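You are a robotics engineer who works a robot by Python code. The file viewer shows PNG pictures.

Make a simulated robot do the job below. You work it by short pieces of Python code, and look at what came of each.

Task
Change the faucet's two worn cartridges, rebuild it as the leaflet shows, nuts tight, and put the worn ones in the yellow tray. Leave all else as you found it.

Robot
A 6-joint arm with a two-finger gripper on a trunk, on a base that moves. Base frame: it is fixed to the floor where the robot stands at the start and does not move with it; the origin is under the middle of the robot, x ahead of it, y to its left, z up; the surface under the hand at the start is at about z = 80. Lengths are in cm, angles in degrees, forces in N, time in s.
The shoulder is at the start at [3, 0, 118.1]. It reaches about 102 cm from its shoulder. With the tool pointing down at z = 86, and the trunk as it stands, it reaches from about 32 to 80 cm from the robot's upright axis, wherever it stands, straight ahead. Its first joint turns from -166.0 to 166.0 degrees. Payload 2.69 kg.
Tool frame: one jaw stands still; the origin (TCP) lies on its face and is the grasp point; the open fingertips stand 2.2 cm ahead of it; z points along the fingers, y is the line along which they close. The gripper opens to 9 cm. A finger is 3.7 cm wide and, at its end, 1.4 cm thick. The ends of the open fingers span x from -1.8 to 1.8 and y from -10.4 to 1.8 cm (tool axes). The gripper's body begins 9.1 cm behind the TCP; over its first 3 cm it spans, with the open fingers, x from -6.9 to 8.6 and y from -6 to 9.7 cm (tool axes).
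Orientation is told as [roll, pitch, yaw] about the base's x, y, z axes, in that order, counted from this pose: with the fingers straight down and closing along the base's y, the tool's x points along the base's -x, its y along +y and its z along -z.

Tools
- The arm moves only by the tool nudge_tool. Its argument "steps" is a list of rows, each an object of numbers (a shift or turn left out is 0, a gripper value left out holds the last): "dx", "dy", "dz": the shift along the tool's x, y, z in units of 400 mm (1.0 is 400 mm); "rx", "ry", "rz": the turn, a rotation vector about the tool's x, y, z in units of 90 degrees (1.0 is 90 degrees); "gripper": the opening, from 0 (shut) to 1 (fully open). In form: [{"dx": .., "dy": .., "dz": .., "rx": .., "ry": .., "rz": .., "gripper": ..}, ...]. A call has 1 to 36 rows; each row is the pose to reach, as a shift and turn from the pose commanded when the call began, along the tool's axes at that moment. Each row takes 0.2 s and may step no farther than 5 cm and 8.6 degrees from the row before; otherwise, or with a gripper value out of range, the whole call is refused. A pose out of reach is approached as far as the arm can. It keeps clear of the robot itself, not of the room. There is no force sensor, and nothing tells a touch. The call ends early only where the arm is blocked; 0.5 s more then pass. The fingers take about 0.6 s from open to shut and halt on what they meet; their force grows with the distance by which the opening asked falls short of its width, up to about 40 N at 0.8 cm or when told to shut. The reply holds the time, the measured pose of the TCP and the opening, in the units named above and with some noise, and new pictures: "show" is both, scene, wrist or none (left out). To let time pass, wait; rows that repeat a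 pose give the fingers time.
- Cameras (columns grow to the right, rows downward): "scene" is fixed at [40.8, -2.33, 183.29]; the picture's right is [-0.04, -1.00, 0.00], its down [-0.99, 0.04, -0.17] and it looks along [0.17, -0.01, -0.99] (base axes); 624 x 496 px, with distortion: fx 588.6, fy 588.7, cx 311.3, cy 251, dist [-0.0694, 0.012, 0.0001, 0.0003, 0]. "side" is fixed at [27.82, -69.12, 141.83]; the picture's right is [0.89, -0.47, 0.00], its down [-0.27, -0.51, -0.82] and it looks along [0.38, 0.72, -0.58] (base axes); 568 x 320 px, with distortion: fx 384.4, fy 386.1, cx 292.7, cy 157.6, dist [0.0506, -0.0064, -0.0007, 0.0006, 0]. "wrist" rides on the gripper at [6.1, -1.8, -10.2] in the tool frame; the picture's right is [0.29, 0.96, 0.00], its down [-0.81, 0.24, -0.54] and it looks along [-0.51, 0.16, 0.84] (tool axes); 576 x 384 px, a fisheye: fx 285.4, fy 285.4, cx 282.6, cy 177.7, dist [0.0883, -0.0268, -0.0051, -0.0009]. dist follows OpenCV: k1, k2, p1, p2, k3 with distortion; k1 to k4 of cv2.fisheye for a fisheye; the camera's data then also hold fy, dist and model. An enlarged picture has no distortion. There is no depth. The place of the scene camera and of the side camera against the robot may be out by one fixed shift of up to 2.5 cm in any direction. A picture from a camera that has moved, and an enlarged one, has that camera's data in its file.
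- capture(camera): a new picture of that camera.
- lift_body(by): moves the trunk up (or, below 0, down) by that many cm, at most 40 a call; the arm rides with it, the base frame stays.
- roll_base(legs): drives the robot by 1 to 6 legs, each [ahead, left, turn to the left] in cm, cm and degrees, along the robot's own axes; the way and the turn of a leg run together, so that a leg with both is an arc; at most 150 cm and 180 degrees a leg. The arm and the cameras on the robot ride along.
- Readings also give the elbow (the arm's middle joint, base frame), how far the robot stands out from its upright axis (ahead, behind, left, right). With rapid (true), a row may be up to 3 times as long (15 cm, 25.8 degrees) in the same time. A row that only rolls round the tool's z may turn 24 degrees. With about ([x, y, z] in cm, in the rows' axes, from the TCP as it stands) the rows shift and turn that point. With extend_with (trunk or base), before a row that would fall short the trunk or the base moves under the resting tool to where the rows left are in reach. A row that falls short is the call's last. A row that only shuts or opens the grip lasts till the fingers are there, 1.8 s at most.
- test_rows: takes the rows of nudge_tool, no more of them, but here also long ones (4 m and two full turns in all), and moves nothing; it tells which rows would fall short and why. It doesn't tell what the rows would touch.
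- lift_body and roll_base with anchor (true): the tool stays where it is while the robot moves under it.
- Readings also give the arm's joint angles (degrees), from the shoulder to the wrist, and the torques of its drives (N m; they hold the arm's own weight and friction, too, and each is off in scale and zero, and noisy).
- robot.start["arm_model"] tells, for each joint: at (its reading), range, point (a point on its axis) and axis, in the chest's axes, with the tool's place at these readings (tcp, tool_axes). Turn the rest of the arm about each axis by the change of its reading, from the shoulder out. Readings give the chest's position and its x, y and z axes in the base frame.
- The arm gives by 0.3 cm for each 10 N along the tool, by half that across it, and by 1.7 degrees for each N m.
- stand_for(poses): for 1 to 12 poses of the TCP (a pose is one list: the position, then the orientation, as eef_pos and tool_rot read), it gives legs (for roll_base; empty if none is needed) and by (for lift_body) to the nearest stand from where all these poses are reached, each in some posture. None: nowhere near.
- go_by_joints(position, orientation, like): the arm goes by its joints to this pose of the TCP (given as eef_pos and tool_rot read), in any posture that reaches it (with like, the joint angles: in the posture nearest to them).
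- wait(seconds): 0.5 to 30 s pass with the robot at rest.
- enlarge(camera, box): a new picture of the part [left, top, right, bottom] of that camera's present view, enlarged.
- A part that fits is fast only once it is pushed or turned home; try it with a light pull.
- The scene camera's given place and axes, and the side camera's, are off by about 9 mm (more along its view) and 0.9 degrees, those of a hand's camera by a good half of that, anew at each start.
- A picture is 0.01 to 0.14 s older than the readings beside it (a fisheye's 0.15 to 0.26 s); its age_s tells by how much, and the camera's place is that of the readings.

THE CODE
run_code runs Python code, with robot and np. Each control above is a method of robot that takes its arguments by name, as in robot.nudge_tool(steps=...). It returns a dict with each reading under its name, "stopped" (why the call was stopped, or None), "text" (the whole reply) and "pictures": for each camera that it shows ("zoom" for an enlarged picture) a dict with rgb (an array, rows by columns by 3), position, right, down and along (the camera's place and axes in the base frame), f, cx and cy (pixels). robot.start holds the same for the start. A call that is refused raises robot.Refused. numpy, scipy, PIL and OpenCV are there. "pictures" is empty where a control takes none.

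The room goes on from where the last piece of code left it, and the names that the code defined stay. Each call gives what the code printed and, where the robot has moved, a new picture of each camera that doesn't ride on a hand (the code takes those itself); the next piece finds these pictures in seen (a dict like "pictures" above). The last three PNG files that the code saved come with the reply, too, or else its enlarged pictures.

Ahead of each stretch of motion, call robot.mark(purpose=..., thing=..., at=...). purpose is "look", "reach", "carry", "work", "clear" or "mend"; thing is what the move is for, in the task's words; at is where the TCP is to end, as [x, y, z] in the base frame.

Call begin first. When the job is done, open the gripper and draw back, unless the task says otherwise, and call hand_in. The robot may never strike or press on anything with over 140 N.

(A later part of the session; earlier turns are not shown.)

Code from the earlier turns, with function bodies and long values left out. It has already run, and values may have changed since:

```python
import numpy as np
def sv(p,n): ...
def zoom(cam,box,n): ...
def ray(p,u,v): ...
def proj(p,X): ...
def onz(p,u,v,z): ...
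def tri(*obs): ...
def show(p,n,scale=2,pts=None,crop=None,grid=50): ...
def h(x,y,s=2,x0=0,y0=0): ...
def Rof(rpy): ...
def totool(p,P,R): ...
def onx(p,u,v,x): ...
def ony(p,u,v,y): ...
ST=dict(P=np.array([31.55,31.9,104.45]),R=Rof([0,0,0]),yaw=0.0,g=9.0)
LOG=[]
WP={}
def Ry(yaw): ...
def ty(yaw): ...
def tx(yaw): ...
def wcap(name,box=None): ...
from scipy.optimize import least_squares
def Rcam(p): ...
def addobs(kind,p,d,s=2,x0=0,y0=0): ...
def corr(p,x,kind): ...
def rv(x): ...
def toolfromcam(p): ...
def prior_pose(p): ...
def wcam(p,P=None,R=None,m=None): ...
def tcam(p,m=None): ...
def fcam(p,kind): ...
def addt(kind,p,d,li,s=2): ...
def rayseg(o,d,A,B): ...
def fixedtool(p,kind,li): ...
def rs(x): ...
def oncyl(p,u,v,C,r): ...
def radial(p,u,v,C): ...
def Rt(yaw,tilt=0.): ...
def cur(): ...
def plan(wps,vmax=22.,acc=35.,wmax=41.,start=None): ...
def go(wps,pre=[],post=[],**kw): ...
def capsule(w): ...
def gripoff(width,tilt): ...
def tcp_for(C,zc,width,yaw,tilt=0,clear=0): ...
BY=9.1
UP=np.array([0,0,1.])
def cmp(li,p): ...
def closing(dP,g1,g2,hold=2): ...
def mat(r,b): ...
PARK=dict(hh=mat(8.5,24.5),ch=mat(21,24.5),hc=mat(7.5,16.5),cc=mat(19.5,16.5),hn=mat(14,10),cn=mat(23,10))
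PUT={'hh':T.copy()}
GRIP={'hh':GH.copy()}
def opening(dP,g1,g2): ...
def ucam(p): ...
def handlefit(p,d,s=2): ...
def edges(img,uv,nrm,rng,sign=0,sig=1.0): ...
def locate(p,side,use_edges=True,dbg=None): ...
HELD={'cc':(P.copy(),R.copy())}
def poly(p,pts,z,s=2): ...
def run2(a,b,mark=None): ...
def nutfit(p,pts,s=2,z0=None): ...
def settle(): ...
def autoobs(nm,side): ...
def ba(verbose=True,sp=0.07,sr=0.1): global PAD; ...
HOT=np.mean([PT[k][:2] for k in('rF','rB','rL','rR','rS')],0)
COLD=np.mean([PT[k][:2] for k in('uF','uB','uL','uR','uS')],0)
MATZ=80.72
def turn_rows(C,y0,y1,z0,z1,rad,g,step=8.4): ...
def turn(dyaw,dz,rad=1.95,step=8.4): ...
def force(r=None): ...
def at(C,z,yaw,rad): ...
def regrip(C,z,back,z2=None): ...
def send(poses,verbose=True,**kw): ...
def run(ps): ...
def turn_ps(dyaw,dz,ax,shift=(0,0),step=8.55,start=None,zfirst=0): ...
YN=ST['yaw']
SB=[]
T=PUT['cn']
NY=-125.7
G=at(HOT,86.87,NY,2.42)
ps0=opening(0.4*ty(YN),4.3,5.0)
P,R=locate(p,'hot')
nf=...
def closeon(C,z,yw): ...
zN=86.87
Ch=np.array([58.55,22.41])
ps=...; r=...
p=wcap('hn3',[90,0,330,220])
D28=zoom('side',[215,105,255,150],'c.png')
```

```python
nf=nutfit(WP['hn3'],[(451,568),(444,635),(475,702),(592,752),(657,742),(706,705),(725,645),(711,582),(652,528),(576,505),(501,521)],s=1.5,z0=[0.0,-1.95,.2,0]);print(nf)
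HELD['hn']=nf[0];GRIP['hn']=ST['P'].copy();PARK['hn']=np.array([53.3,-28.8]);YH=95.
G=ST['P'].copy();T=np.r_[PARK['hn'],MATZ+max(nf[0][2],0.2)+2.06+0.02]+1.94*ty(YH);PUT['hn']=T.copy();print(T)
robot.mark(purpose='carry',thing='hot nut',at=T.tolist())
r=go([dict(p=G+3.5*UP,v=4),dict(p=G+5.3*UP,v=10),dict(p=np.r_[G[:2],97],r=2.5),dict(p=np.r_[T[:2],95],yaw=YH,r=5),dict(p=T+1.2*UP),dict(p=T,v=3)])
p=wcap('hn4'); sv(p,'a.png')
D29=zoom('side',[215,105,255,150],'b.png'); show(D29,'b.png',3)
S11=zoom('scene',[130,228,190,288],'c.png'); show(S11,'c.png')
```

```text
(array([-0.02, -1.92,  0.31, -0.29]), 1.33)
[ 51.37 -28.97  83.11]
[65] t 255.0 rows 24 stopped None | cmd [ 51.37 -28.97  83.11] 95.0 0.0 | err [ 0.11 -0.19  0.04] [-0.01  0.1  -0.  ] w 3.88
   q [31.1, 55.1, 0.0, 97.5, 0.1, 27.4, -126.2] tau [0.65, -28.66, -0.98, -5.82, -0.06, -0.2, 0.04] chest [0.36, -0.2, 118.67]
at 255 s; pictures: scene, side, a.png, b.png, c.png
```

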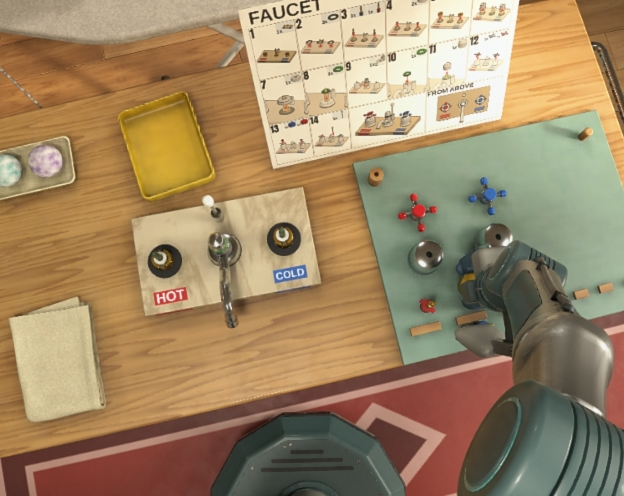

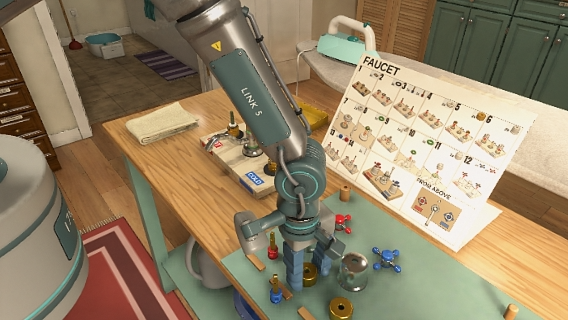

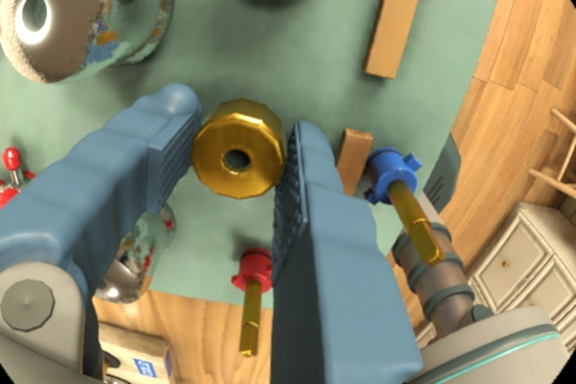

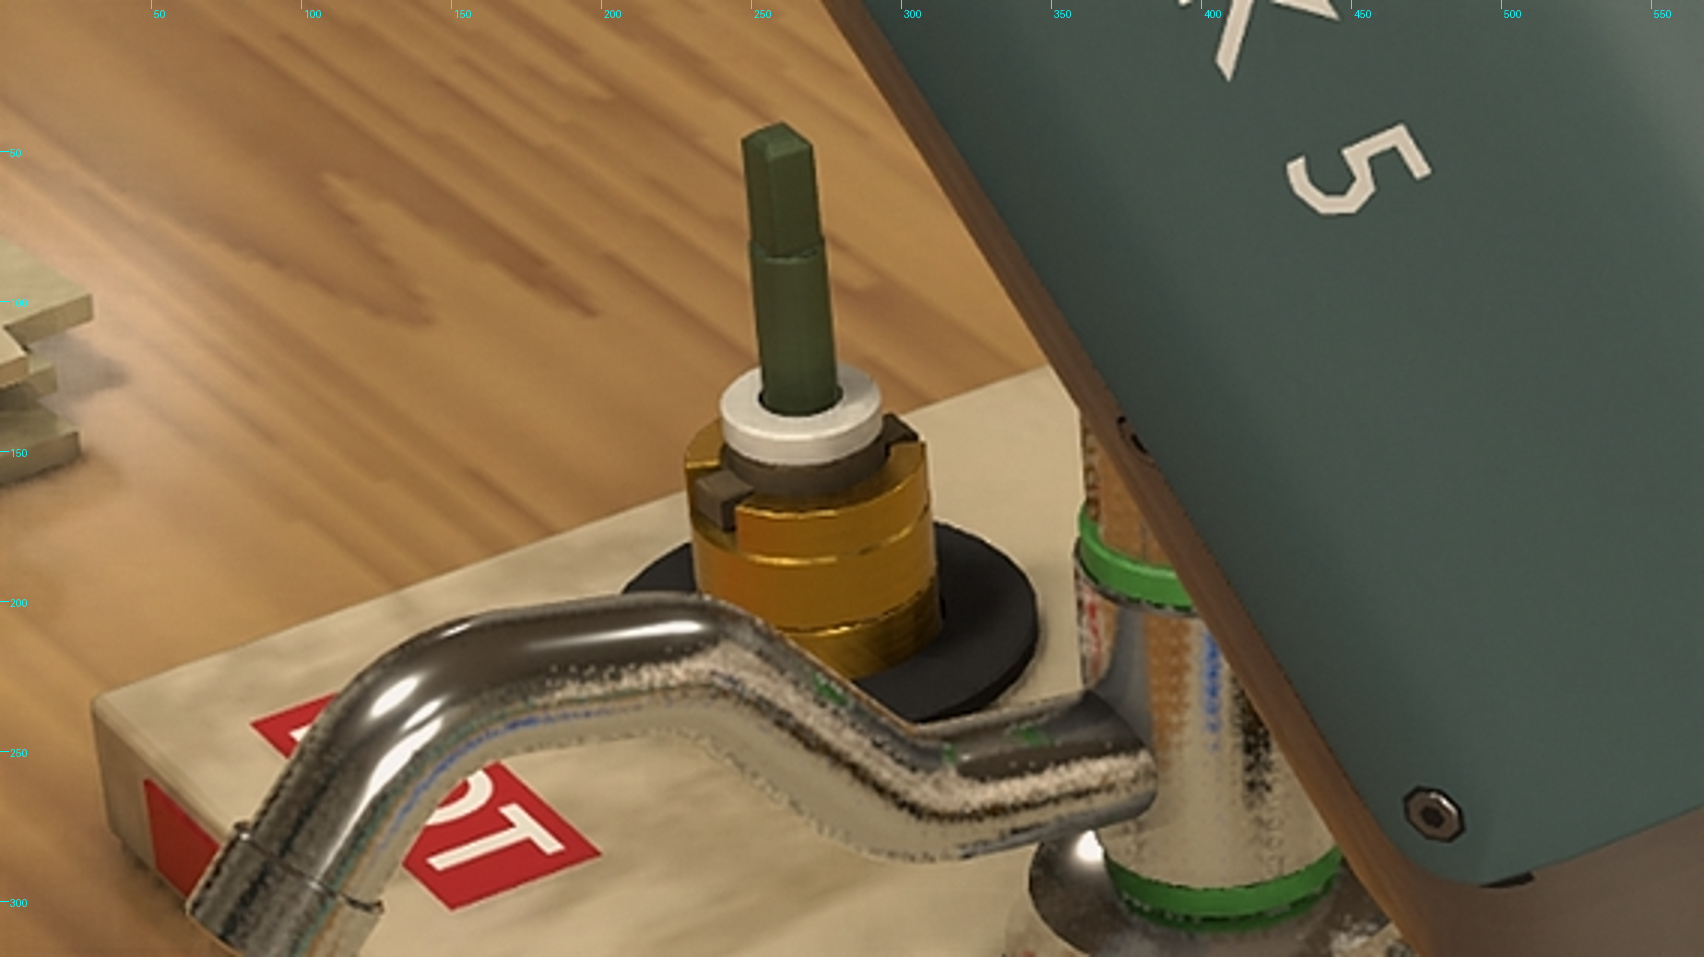

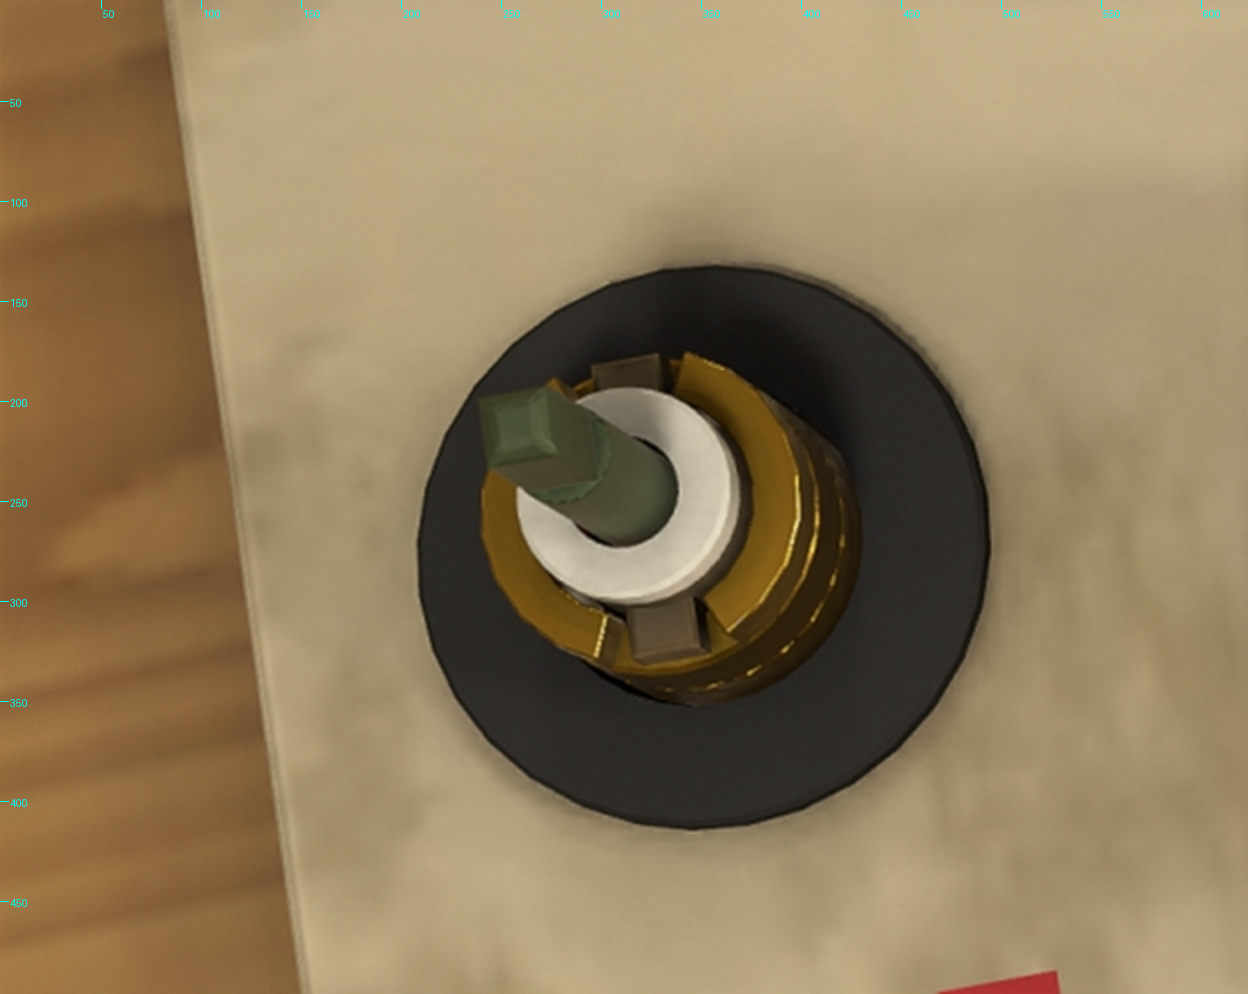

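```python
p=wcap('nb',[330,120,470,280]); p=wcap('nr',[200,230,310,370])
T=PUT['hn'];WT=11.;WZ=87.51
G=np.r_[COLD+[-0.05,0.03],WZ+0.1+0.25]+1.1*ty(BY)
robot.mark(purpose='clear',thing='hot nut',at=(T+6*UP).tolist())
ps0=opening(0.35*ty(YH),4.3,4.8)
ps=plan([dict(p=T+0.35*ty(YH)+5.5*UP,v=12),dict(p=np.r_[T[:2]+[0.5,2],95],yaw=YH-6,r=4),dict(p=np.r_[G[:2],96],yaw=BY+3,tilt=WT-.5,r=2.5,g=3.0,gf=0.3),dict(p=G+5*UP,yaw=BY,tilt=WT,r=1),dict(p=G+2*UP),dict(p=G,v=4)],start=ps0[-1],wmax=41)
ps+=[ps[-1]]*3
r=run2(ps0,ps,dict(purpose='reach',thing='cold washer',at=G.tolist()))
BOX=[120,0,360,220]
p=wcap('cw1',BOX); show(p,'a.png',2);P,R=locate(p,'cold')
D30=zoom('side',[255,135,295,180],'b.png'); show(D30,'b.png',3)
```

```text
[66] t 260.8 rows 27 stopped None | cmd [61.63  3.43 87.86] 9.1 11.0 | err [-0.08 -0.11 -0.02] [-0.21  0.07  0.2 ] w 3.02
   q [1.0, 52.5, 0.0, 93.1, 17.7, 37.5, -24.6] tau [0.82, -31.49, -1.05, -6.92, 0.23, 0.0, 0.05] chest [0.44, -0.02, 118.62]
locate[66] n=85 med=0.17 true-cmd [-0.03 -0.05 -0.07] [-0.19  0.09  0.19] axis in tool [-0.08 -1.09] z 87.79
at 261 s; pictures: scene, side, a.png, b.png
```

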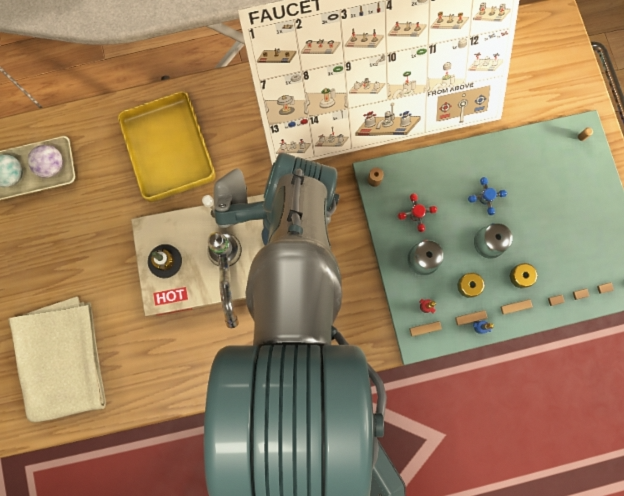

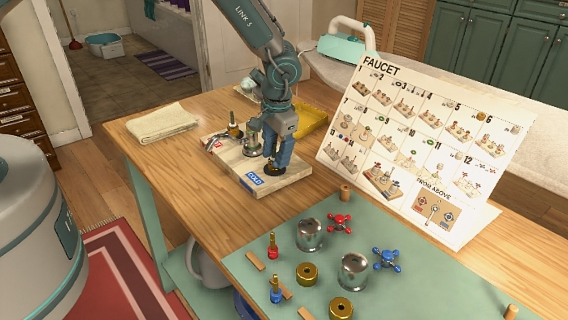

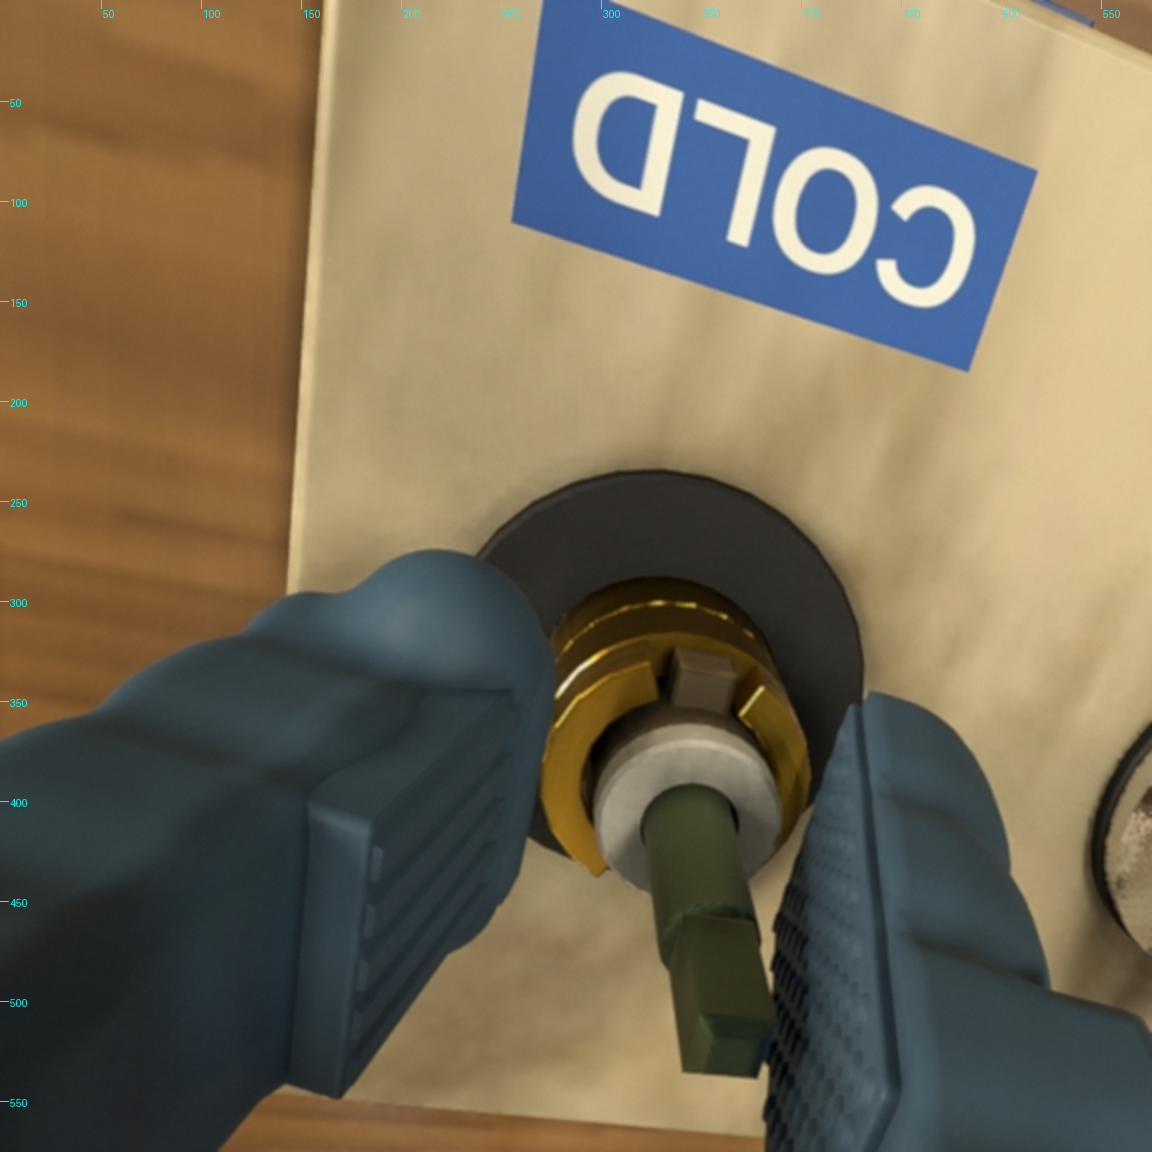

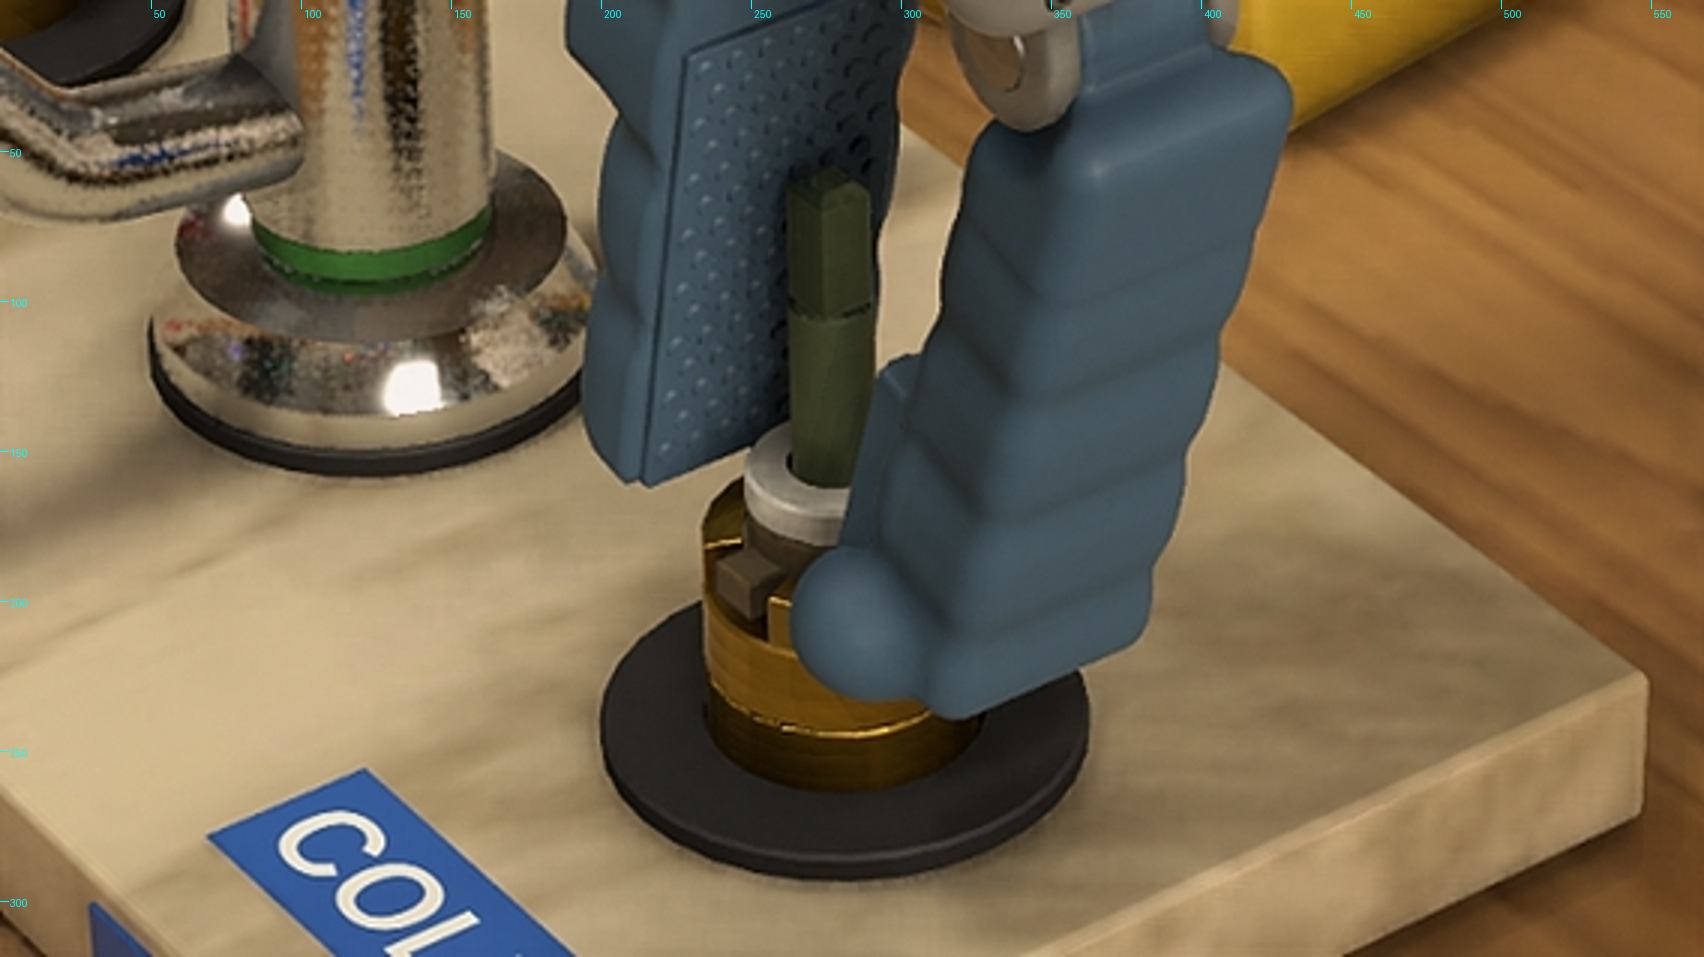

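```python
d30=fcam(D30,'side');tip=P+R@np.array([1.5,.1,2.18]);print(tip,np.round(radial(d30,*h(648,487,3),tip[:2]),2))
cc=P+R@np.r_[1.32,capsule(3.02)];print(cc,np.round(radial(d30,*h(868,623,3),cc[:2]),2))
def circ(C,z,r,n=36): a=np.linspace(0,2*np.pi,n,endpoint=False);return np.c_[C[0]+r*np.cos(a),C[1]+r*np.sin(a),np.full(n,z)]
q=wcam(WP['cw1'])
show(WP['cw1'],'a.png',4,crop=(220,230,460,560),pts=proj(q,np.r_[circ(COLD,85.33,1.58),circ(COLD,86.25,1.03),circ(COLD,82.68,2.88),[np.r_[COLD,90.06]]]))
```

```text
[60.04  3.63 85.67] [ 0.01 85.68]
[60.9  -0.5  86.24] [ 0.01 86.1 ]
at 261 s; pictures: a.png
```

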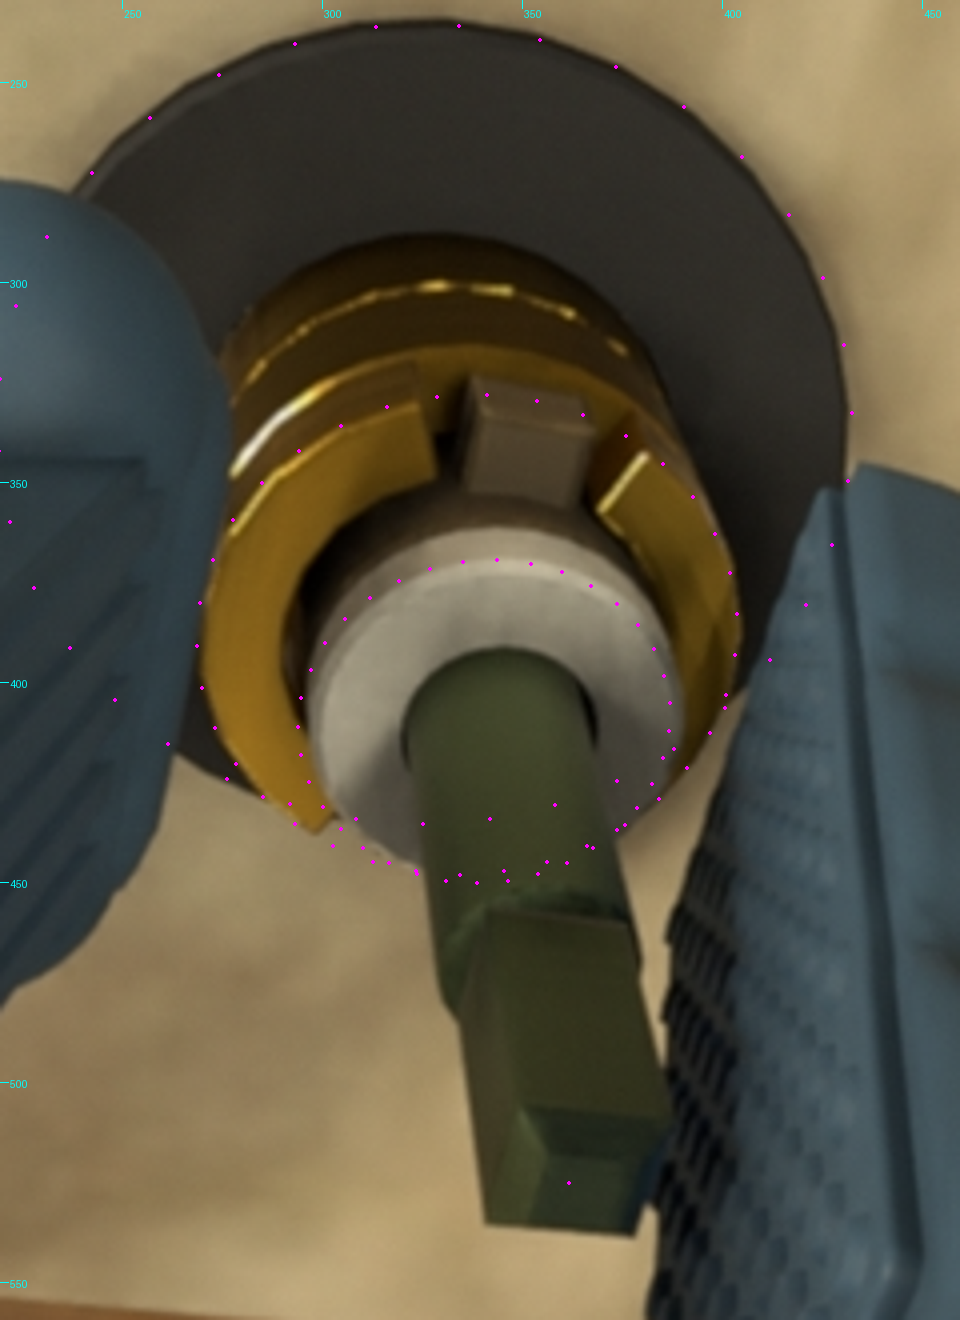

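```python
dP=-0.07*tx(BY)-0.23*ty(BY)-0.2*UP
robot.mark(purpose='work',thing='cold washer',at=(ST['P']+dP+5*UP).tolist())
r=run(closing(dP,2.4,1.5))
GRIP['cw']=ST['P'].copy()
p=wcap('cw2',BOX); show(p,'a.png',2);P,R=locate(p,'cold');HELD['cw']=(P.copy(),R.copy())
if 1.7<r['width']<2.25:
    G=GRIP['cw']
    r=go([dict(p=G+5*UP,v=4)])
    p=wcap('cw3',BOX); show(p,'b.png',2)
    D31=zoom('side',[255,125,295,170],'c.png'); show(D31,'c.png',3)
```

```text
[67] t 262.4 rows 5 stopped None | cmd [61.74  3.21 87.66] 9.1 11.0 | err [-0.02 -0.12 -0.14] [-0.15  0.28  0.3 ] w 1.93
   q [1.2, 53.0, 0.0, 92.6, 17.5, 37.8, -24.7] tau [0.86, -31.43, -1.03, -6.63, 0.32, -0.06, -0.02] chest [0.44, -0.02, 118.62]
locate[67] n=85 med=0.13 true-cmd [-0.03 -0.09 -0.14] [-0.14  0.25  0.23] axis in tool [-0.02 -0.82] z 87.52
[68] t 264.3 rows 7 stopped None | cmd [61.74  3.21 92.66] 9.1 11.0 | err [ 0.08 -0.09 -0.12] [-0.15  0.28  0.3 ] w 1.93
   q [1.2, 47.8, 0.0, 93.4, 16.0, 42.0, -22.7] tau [0.8, -30.25, -0.89, -7.84, 0.38, -0.02, -0.08] chest [0.43, -0.02, 118.62]
at 264 s; pictures: scene, side, a.png, b.png, c.png
```

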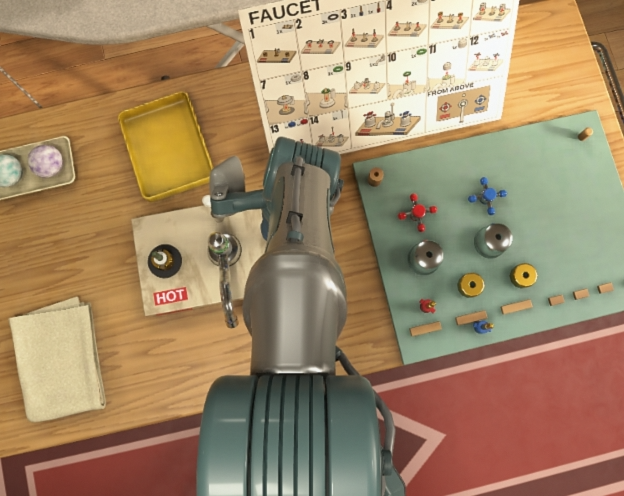

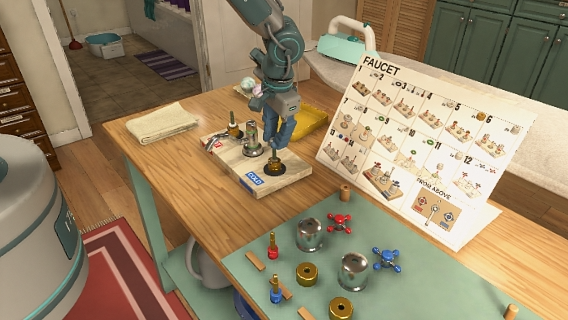

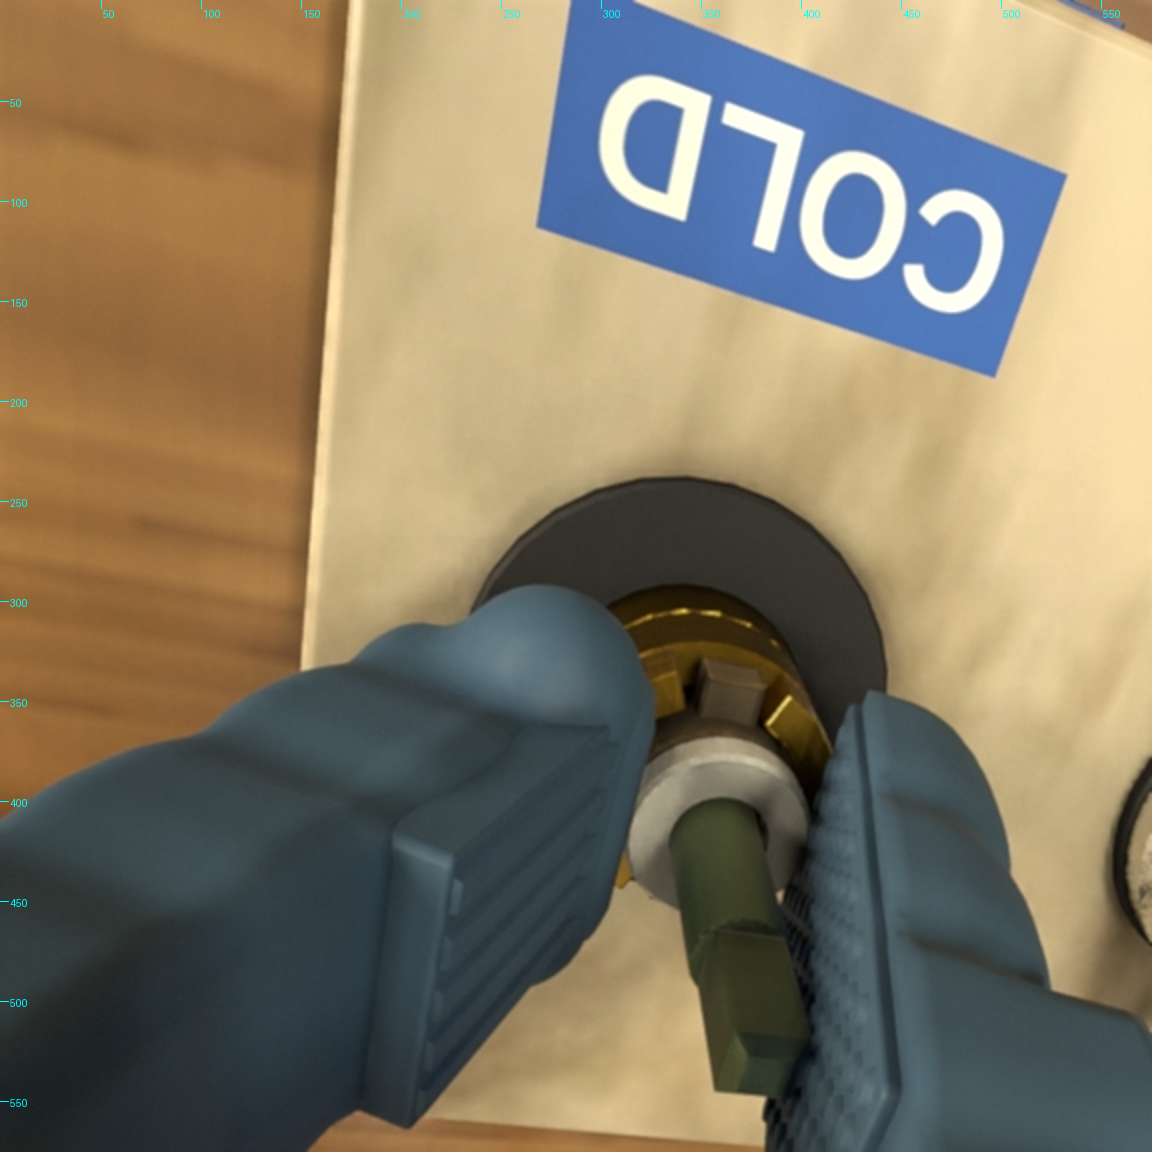

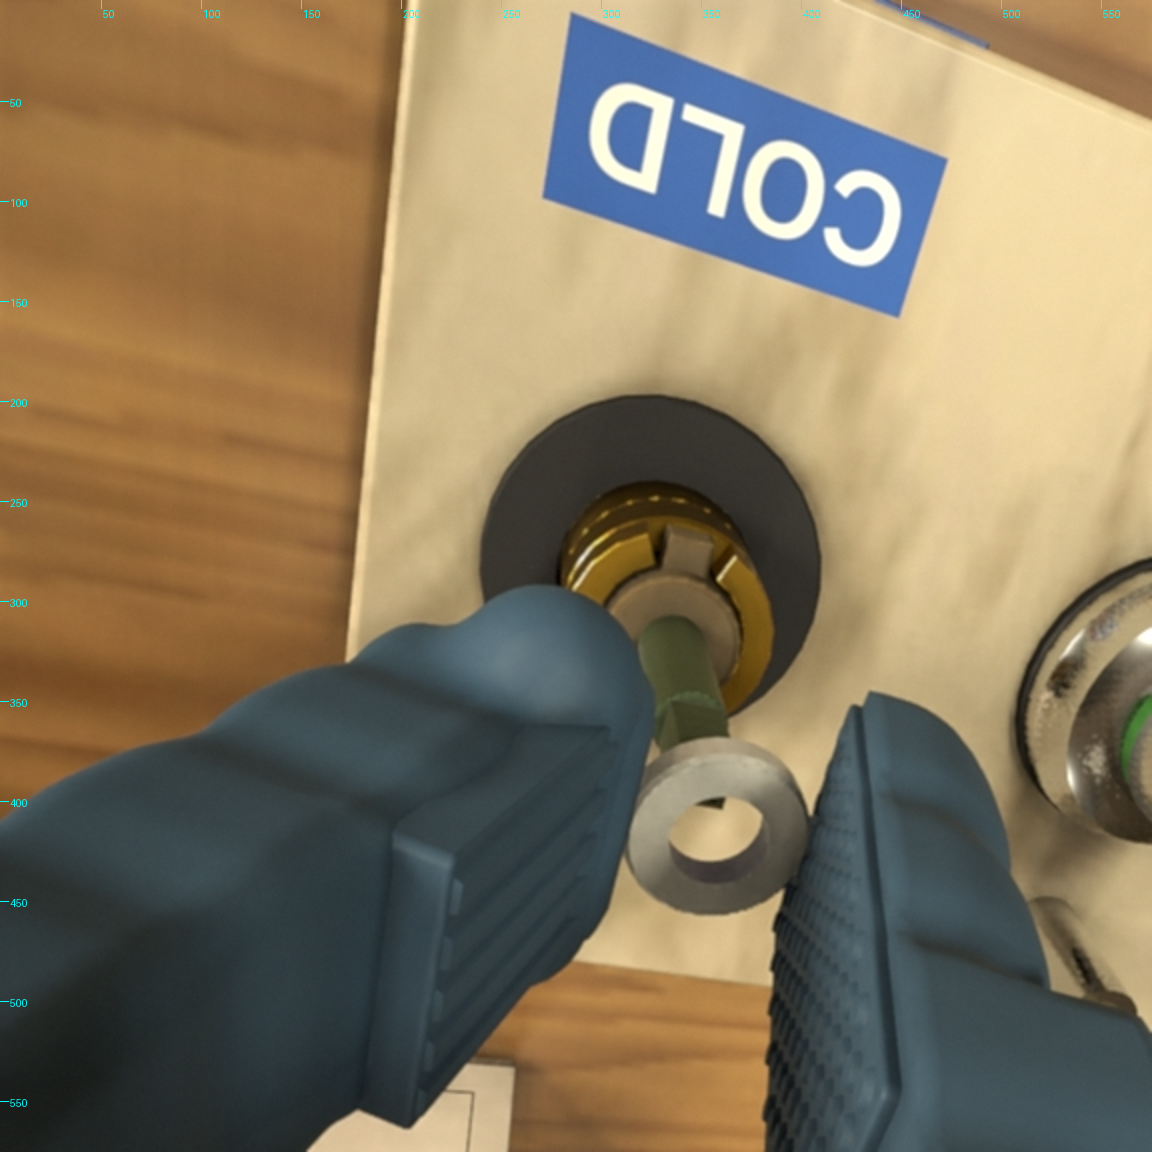

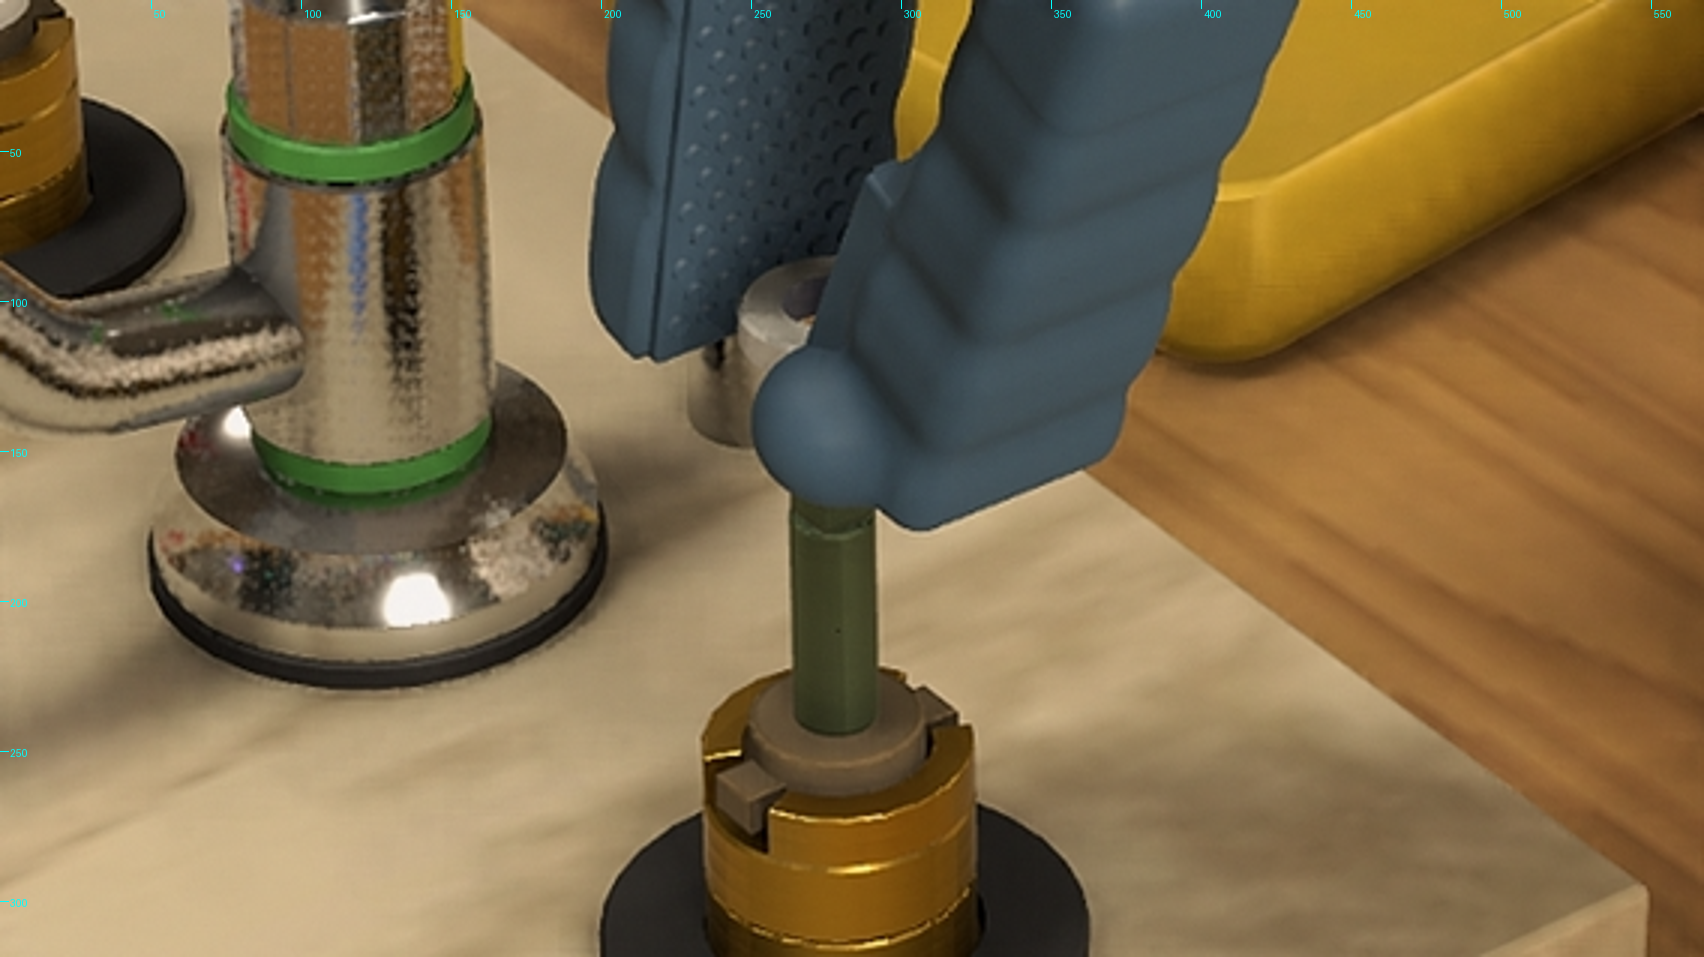

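```python
YB=101.8;BAR={'cw':np.array([50.62,-43.52]),'hw':np.array([51.53,-47.95])};BARZ=81.35
T=np.r_[BAR['cw']-[0.08,-0.12],BARZ+1.70+0.15]+0.78*ty(YB)
robot.mark(purpose='carry',thing='cold washer',at=T.tolist())
ps=plan([dict(p=np.r_[ST['P'][:2],95.5],r=2.5),dict(p=np.r_[T[:2],93],yaw=YB,r=5),dict(p=T+1.5*UP),dict(p=T,v=3)]);ps+=[ps[-1]]*2
r=run(ps)
p=wcap('cw4',BOX); show(p,'a.png',2)
p=wcap('cw4w'); sv(p,'b.png')
```

```text
[69] t 268.6 rows 21 stopped None | cmd [ 49.78 -43.56  83.2 ] 101.8 11.0 | err [ 0.07 -0.25 -0.09] [-0.02  0.1  -0.1 ] w 1.93
   q [39.9, 65.2, 0.0, 72.8, -11.4, 49.3, -133.7] tau [0.85, -31.3, -0.99, -7.26, 0.08, -0.14, -0.04] chest [0.28, -0.26, 118.59]
at 269 s; pictures: scene, side, a.png, b.png
```

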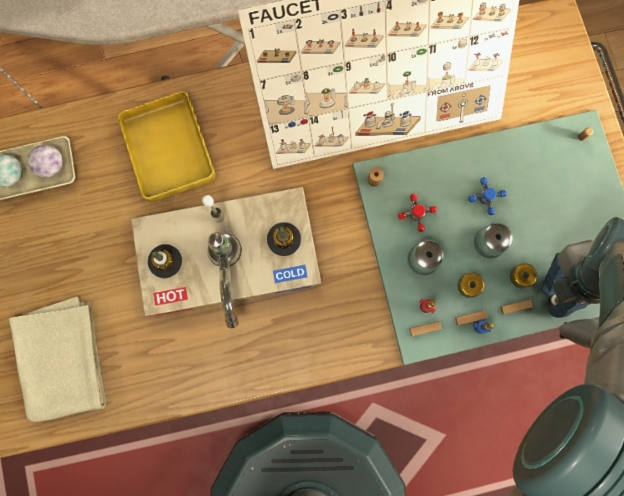

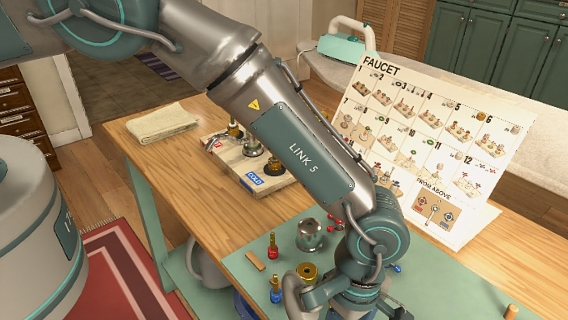

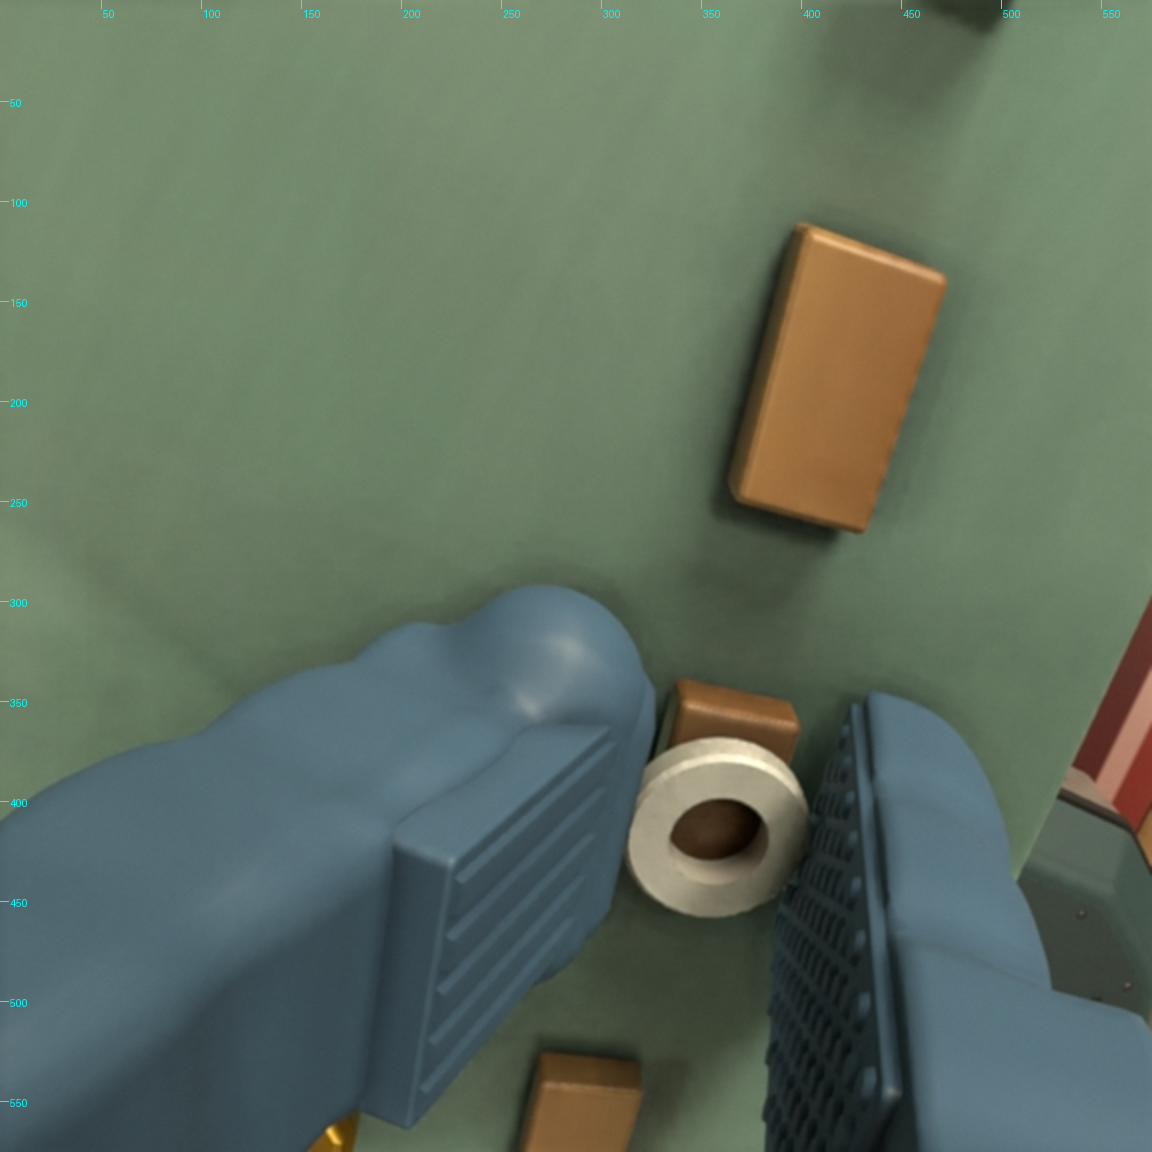

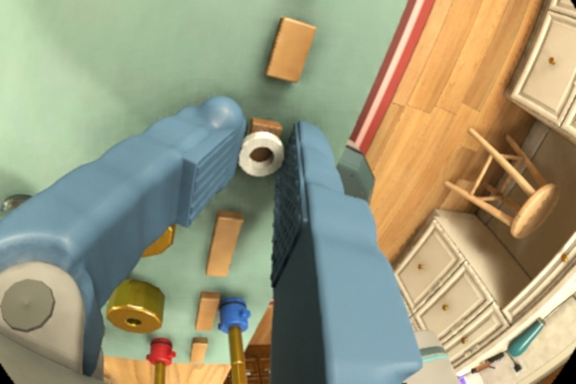

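```python
def ontool(p,uv,z,s=2):
    o,d=ray(ucam(p),*h(*uv,s));return o+d*(z-o[2])/d[2]
for z in(1.6,1.75,1.9):
    A=[ontool(WP['cw4'],uv,z) for uv in[(681,697),(799,722),(806,234),(947,282),(865,533),(739,501)]]
    print(z,'end mid',(A[0]+A[1])/2,'w',round(np.linalg.norm(A[0]-A[1]),2),'bar2 centre',np.mean(A[2:],0),'pitch',round(((A[2]+A[3])/2-(A[0]+A[1])/2)[0],2),'len',round(np.linalg.norm(A[2]-A[5]),2))
print(np.linalg.norm(SB[1]-SB[0]))
def ringfit(p,pts,r,s=2,x0=(0,-.8,1.3)):
    q=ucam(p)
    def f(x):
        out=[]
        for uv in pts:
            o,d=ray(q,*h(*uv,s));X=o+d*(x[2]-o[2])/d[2];out.append(np.linalg.norm(X[:2]-x[:2])-r)
        return out
    s_=least_squares(f,x0);return s_.x,np.round(s_.fun,2)
print(ringfit(WP['cw4'],[(627,842),(650,893),(712,917),(780,893),(808,830),(785,780),(720,756),(655,783)],1.03))
print([ (L['P'].round(0).tolist(),L['r']['joint torques'][1]) for L in LOG if L['P'][1]<-15])
```

```text
1.6 end mid [ 1.37 -0.81  1.6 ] w 1.3 bar2 centre [ 4.56 -0.76  1.6 ] pitch 4.32 len 2.26
1.75 end mid [ 1.3  -0.77  1.75] w 1.32 bar2 centre [ 4.54 -0.73  1.75] pitch 4.38 len 2.29
1.9 end mid [ 1.24 -0.73  1.9 ] w 1.34 bar2 centre [ 4.53 -0.69  1.9 ] pitch 4.44 len 2.32
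4.519384670596555
(array([-0.15, -0.67,  1.45]), array([-0.01, -0.01,  0.01,  0.01, -0.02, -0.01,  0.02, -0.  ]))
[([66.0, -17.0, 84.0], -35.53), ([66.0, -17.0, 83.0], -34.24), ([66.0, -17.0, 87.0], -33.47), ([68.0, -30.0, 83.0], -34.95), ([60.0, -30.0, 85.0], -29.72), ([58.0, -19.0, 85.0], -31.27), ([55.0, -36.0, 83.0], -32.67), ([51.0, -29.0, 83.0], -28.66), ([50.0, -44.0, 83.0], -31.3)]
at 269 s; pictures: none, as the robot has not moved
```

```python
PUT['cw']=ST['P'].copy();T=PUT['cw'];YW=BY+90
G=np.r_[HOT+[0,0.0],WZ+0.1+0.25]+1.1*ty(YW)
robot.mark(purpose='clear',thing='cold washer',at=(T+5*UP).tolist())
ps0=[(T,YB,WT,2.4),(T+0.15*ty(YB)+0.15*UP,YB,WT,2.4),(T+0.22*ty(YB)+0.7*UP,YB,WT,2.4)]
ps=plan([dict(p=T+0.22*ty(YB)+3*UP,v=12),dict(p=np.r_[T[:2]+[0.5,1],96.5],r=6),dict(p=np.r_[G[:2]+[-1.5,-6],98],yaw=YW,r=4,g=3.0,gf=0.3),dict(p=np.r_[G[:2],96],r=2),dict(p=G+2*UP),dict(p=G,v=4)],start=ps0[-1],wmax=41)
ps+=[ps[-1]]*3
r=run2(ps0,ps,dict(purpose='reach',thing='hot washer',at=G.tolist()))
p=wcap('hw1',BOX); show(p,'a.png',2)
p=wcap('hw1l',[250,0,490,220]); show(p,'c.png',1.5)
D32=zoom('side',[215,105,255,150],'b.png'); show(D32,'b.png',3)
S12=robot.enlarge(camera='scene',box=[535,270,615,330])['pictures']['zoom']
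```

```text
[70] t 275.2 rows 31 stopped None | cmd [57.47 22.18 87.86] 99.1 11.0 | err [ 0.1   0.07 -0.04] [-0.33  0.15 -0.  ] w 3.05
   q [-21.4, 56.4, 0.0, 83.9, 2.8, 50.4, -79.7] tau [0.92, -32.79, -0.82, -7.45, 0.1, 0.14, -0.01] chest [0.43, 0.2, 118.52]
at 275 s; pictures: scene, side, a.png, c.png, b.png
```

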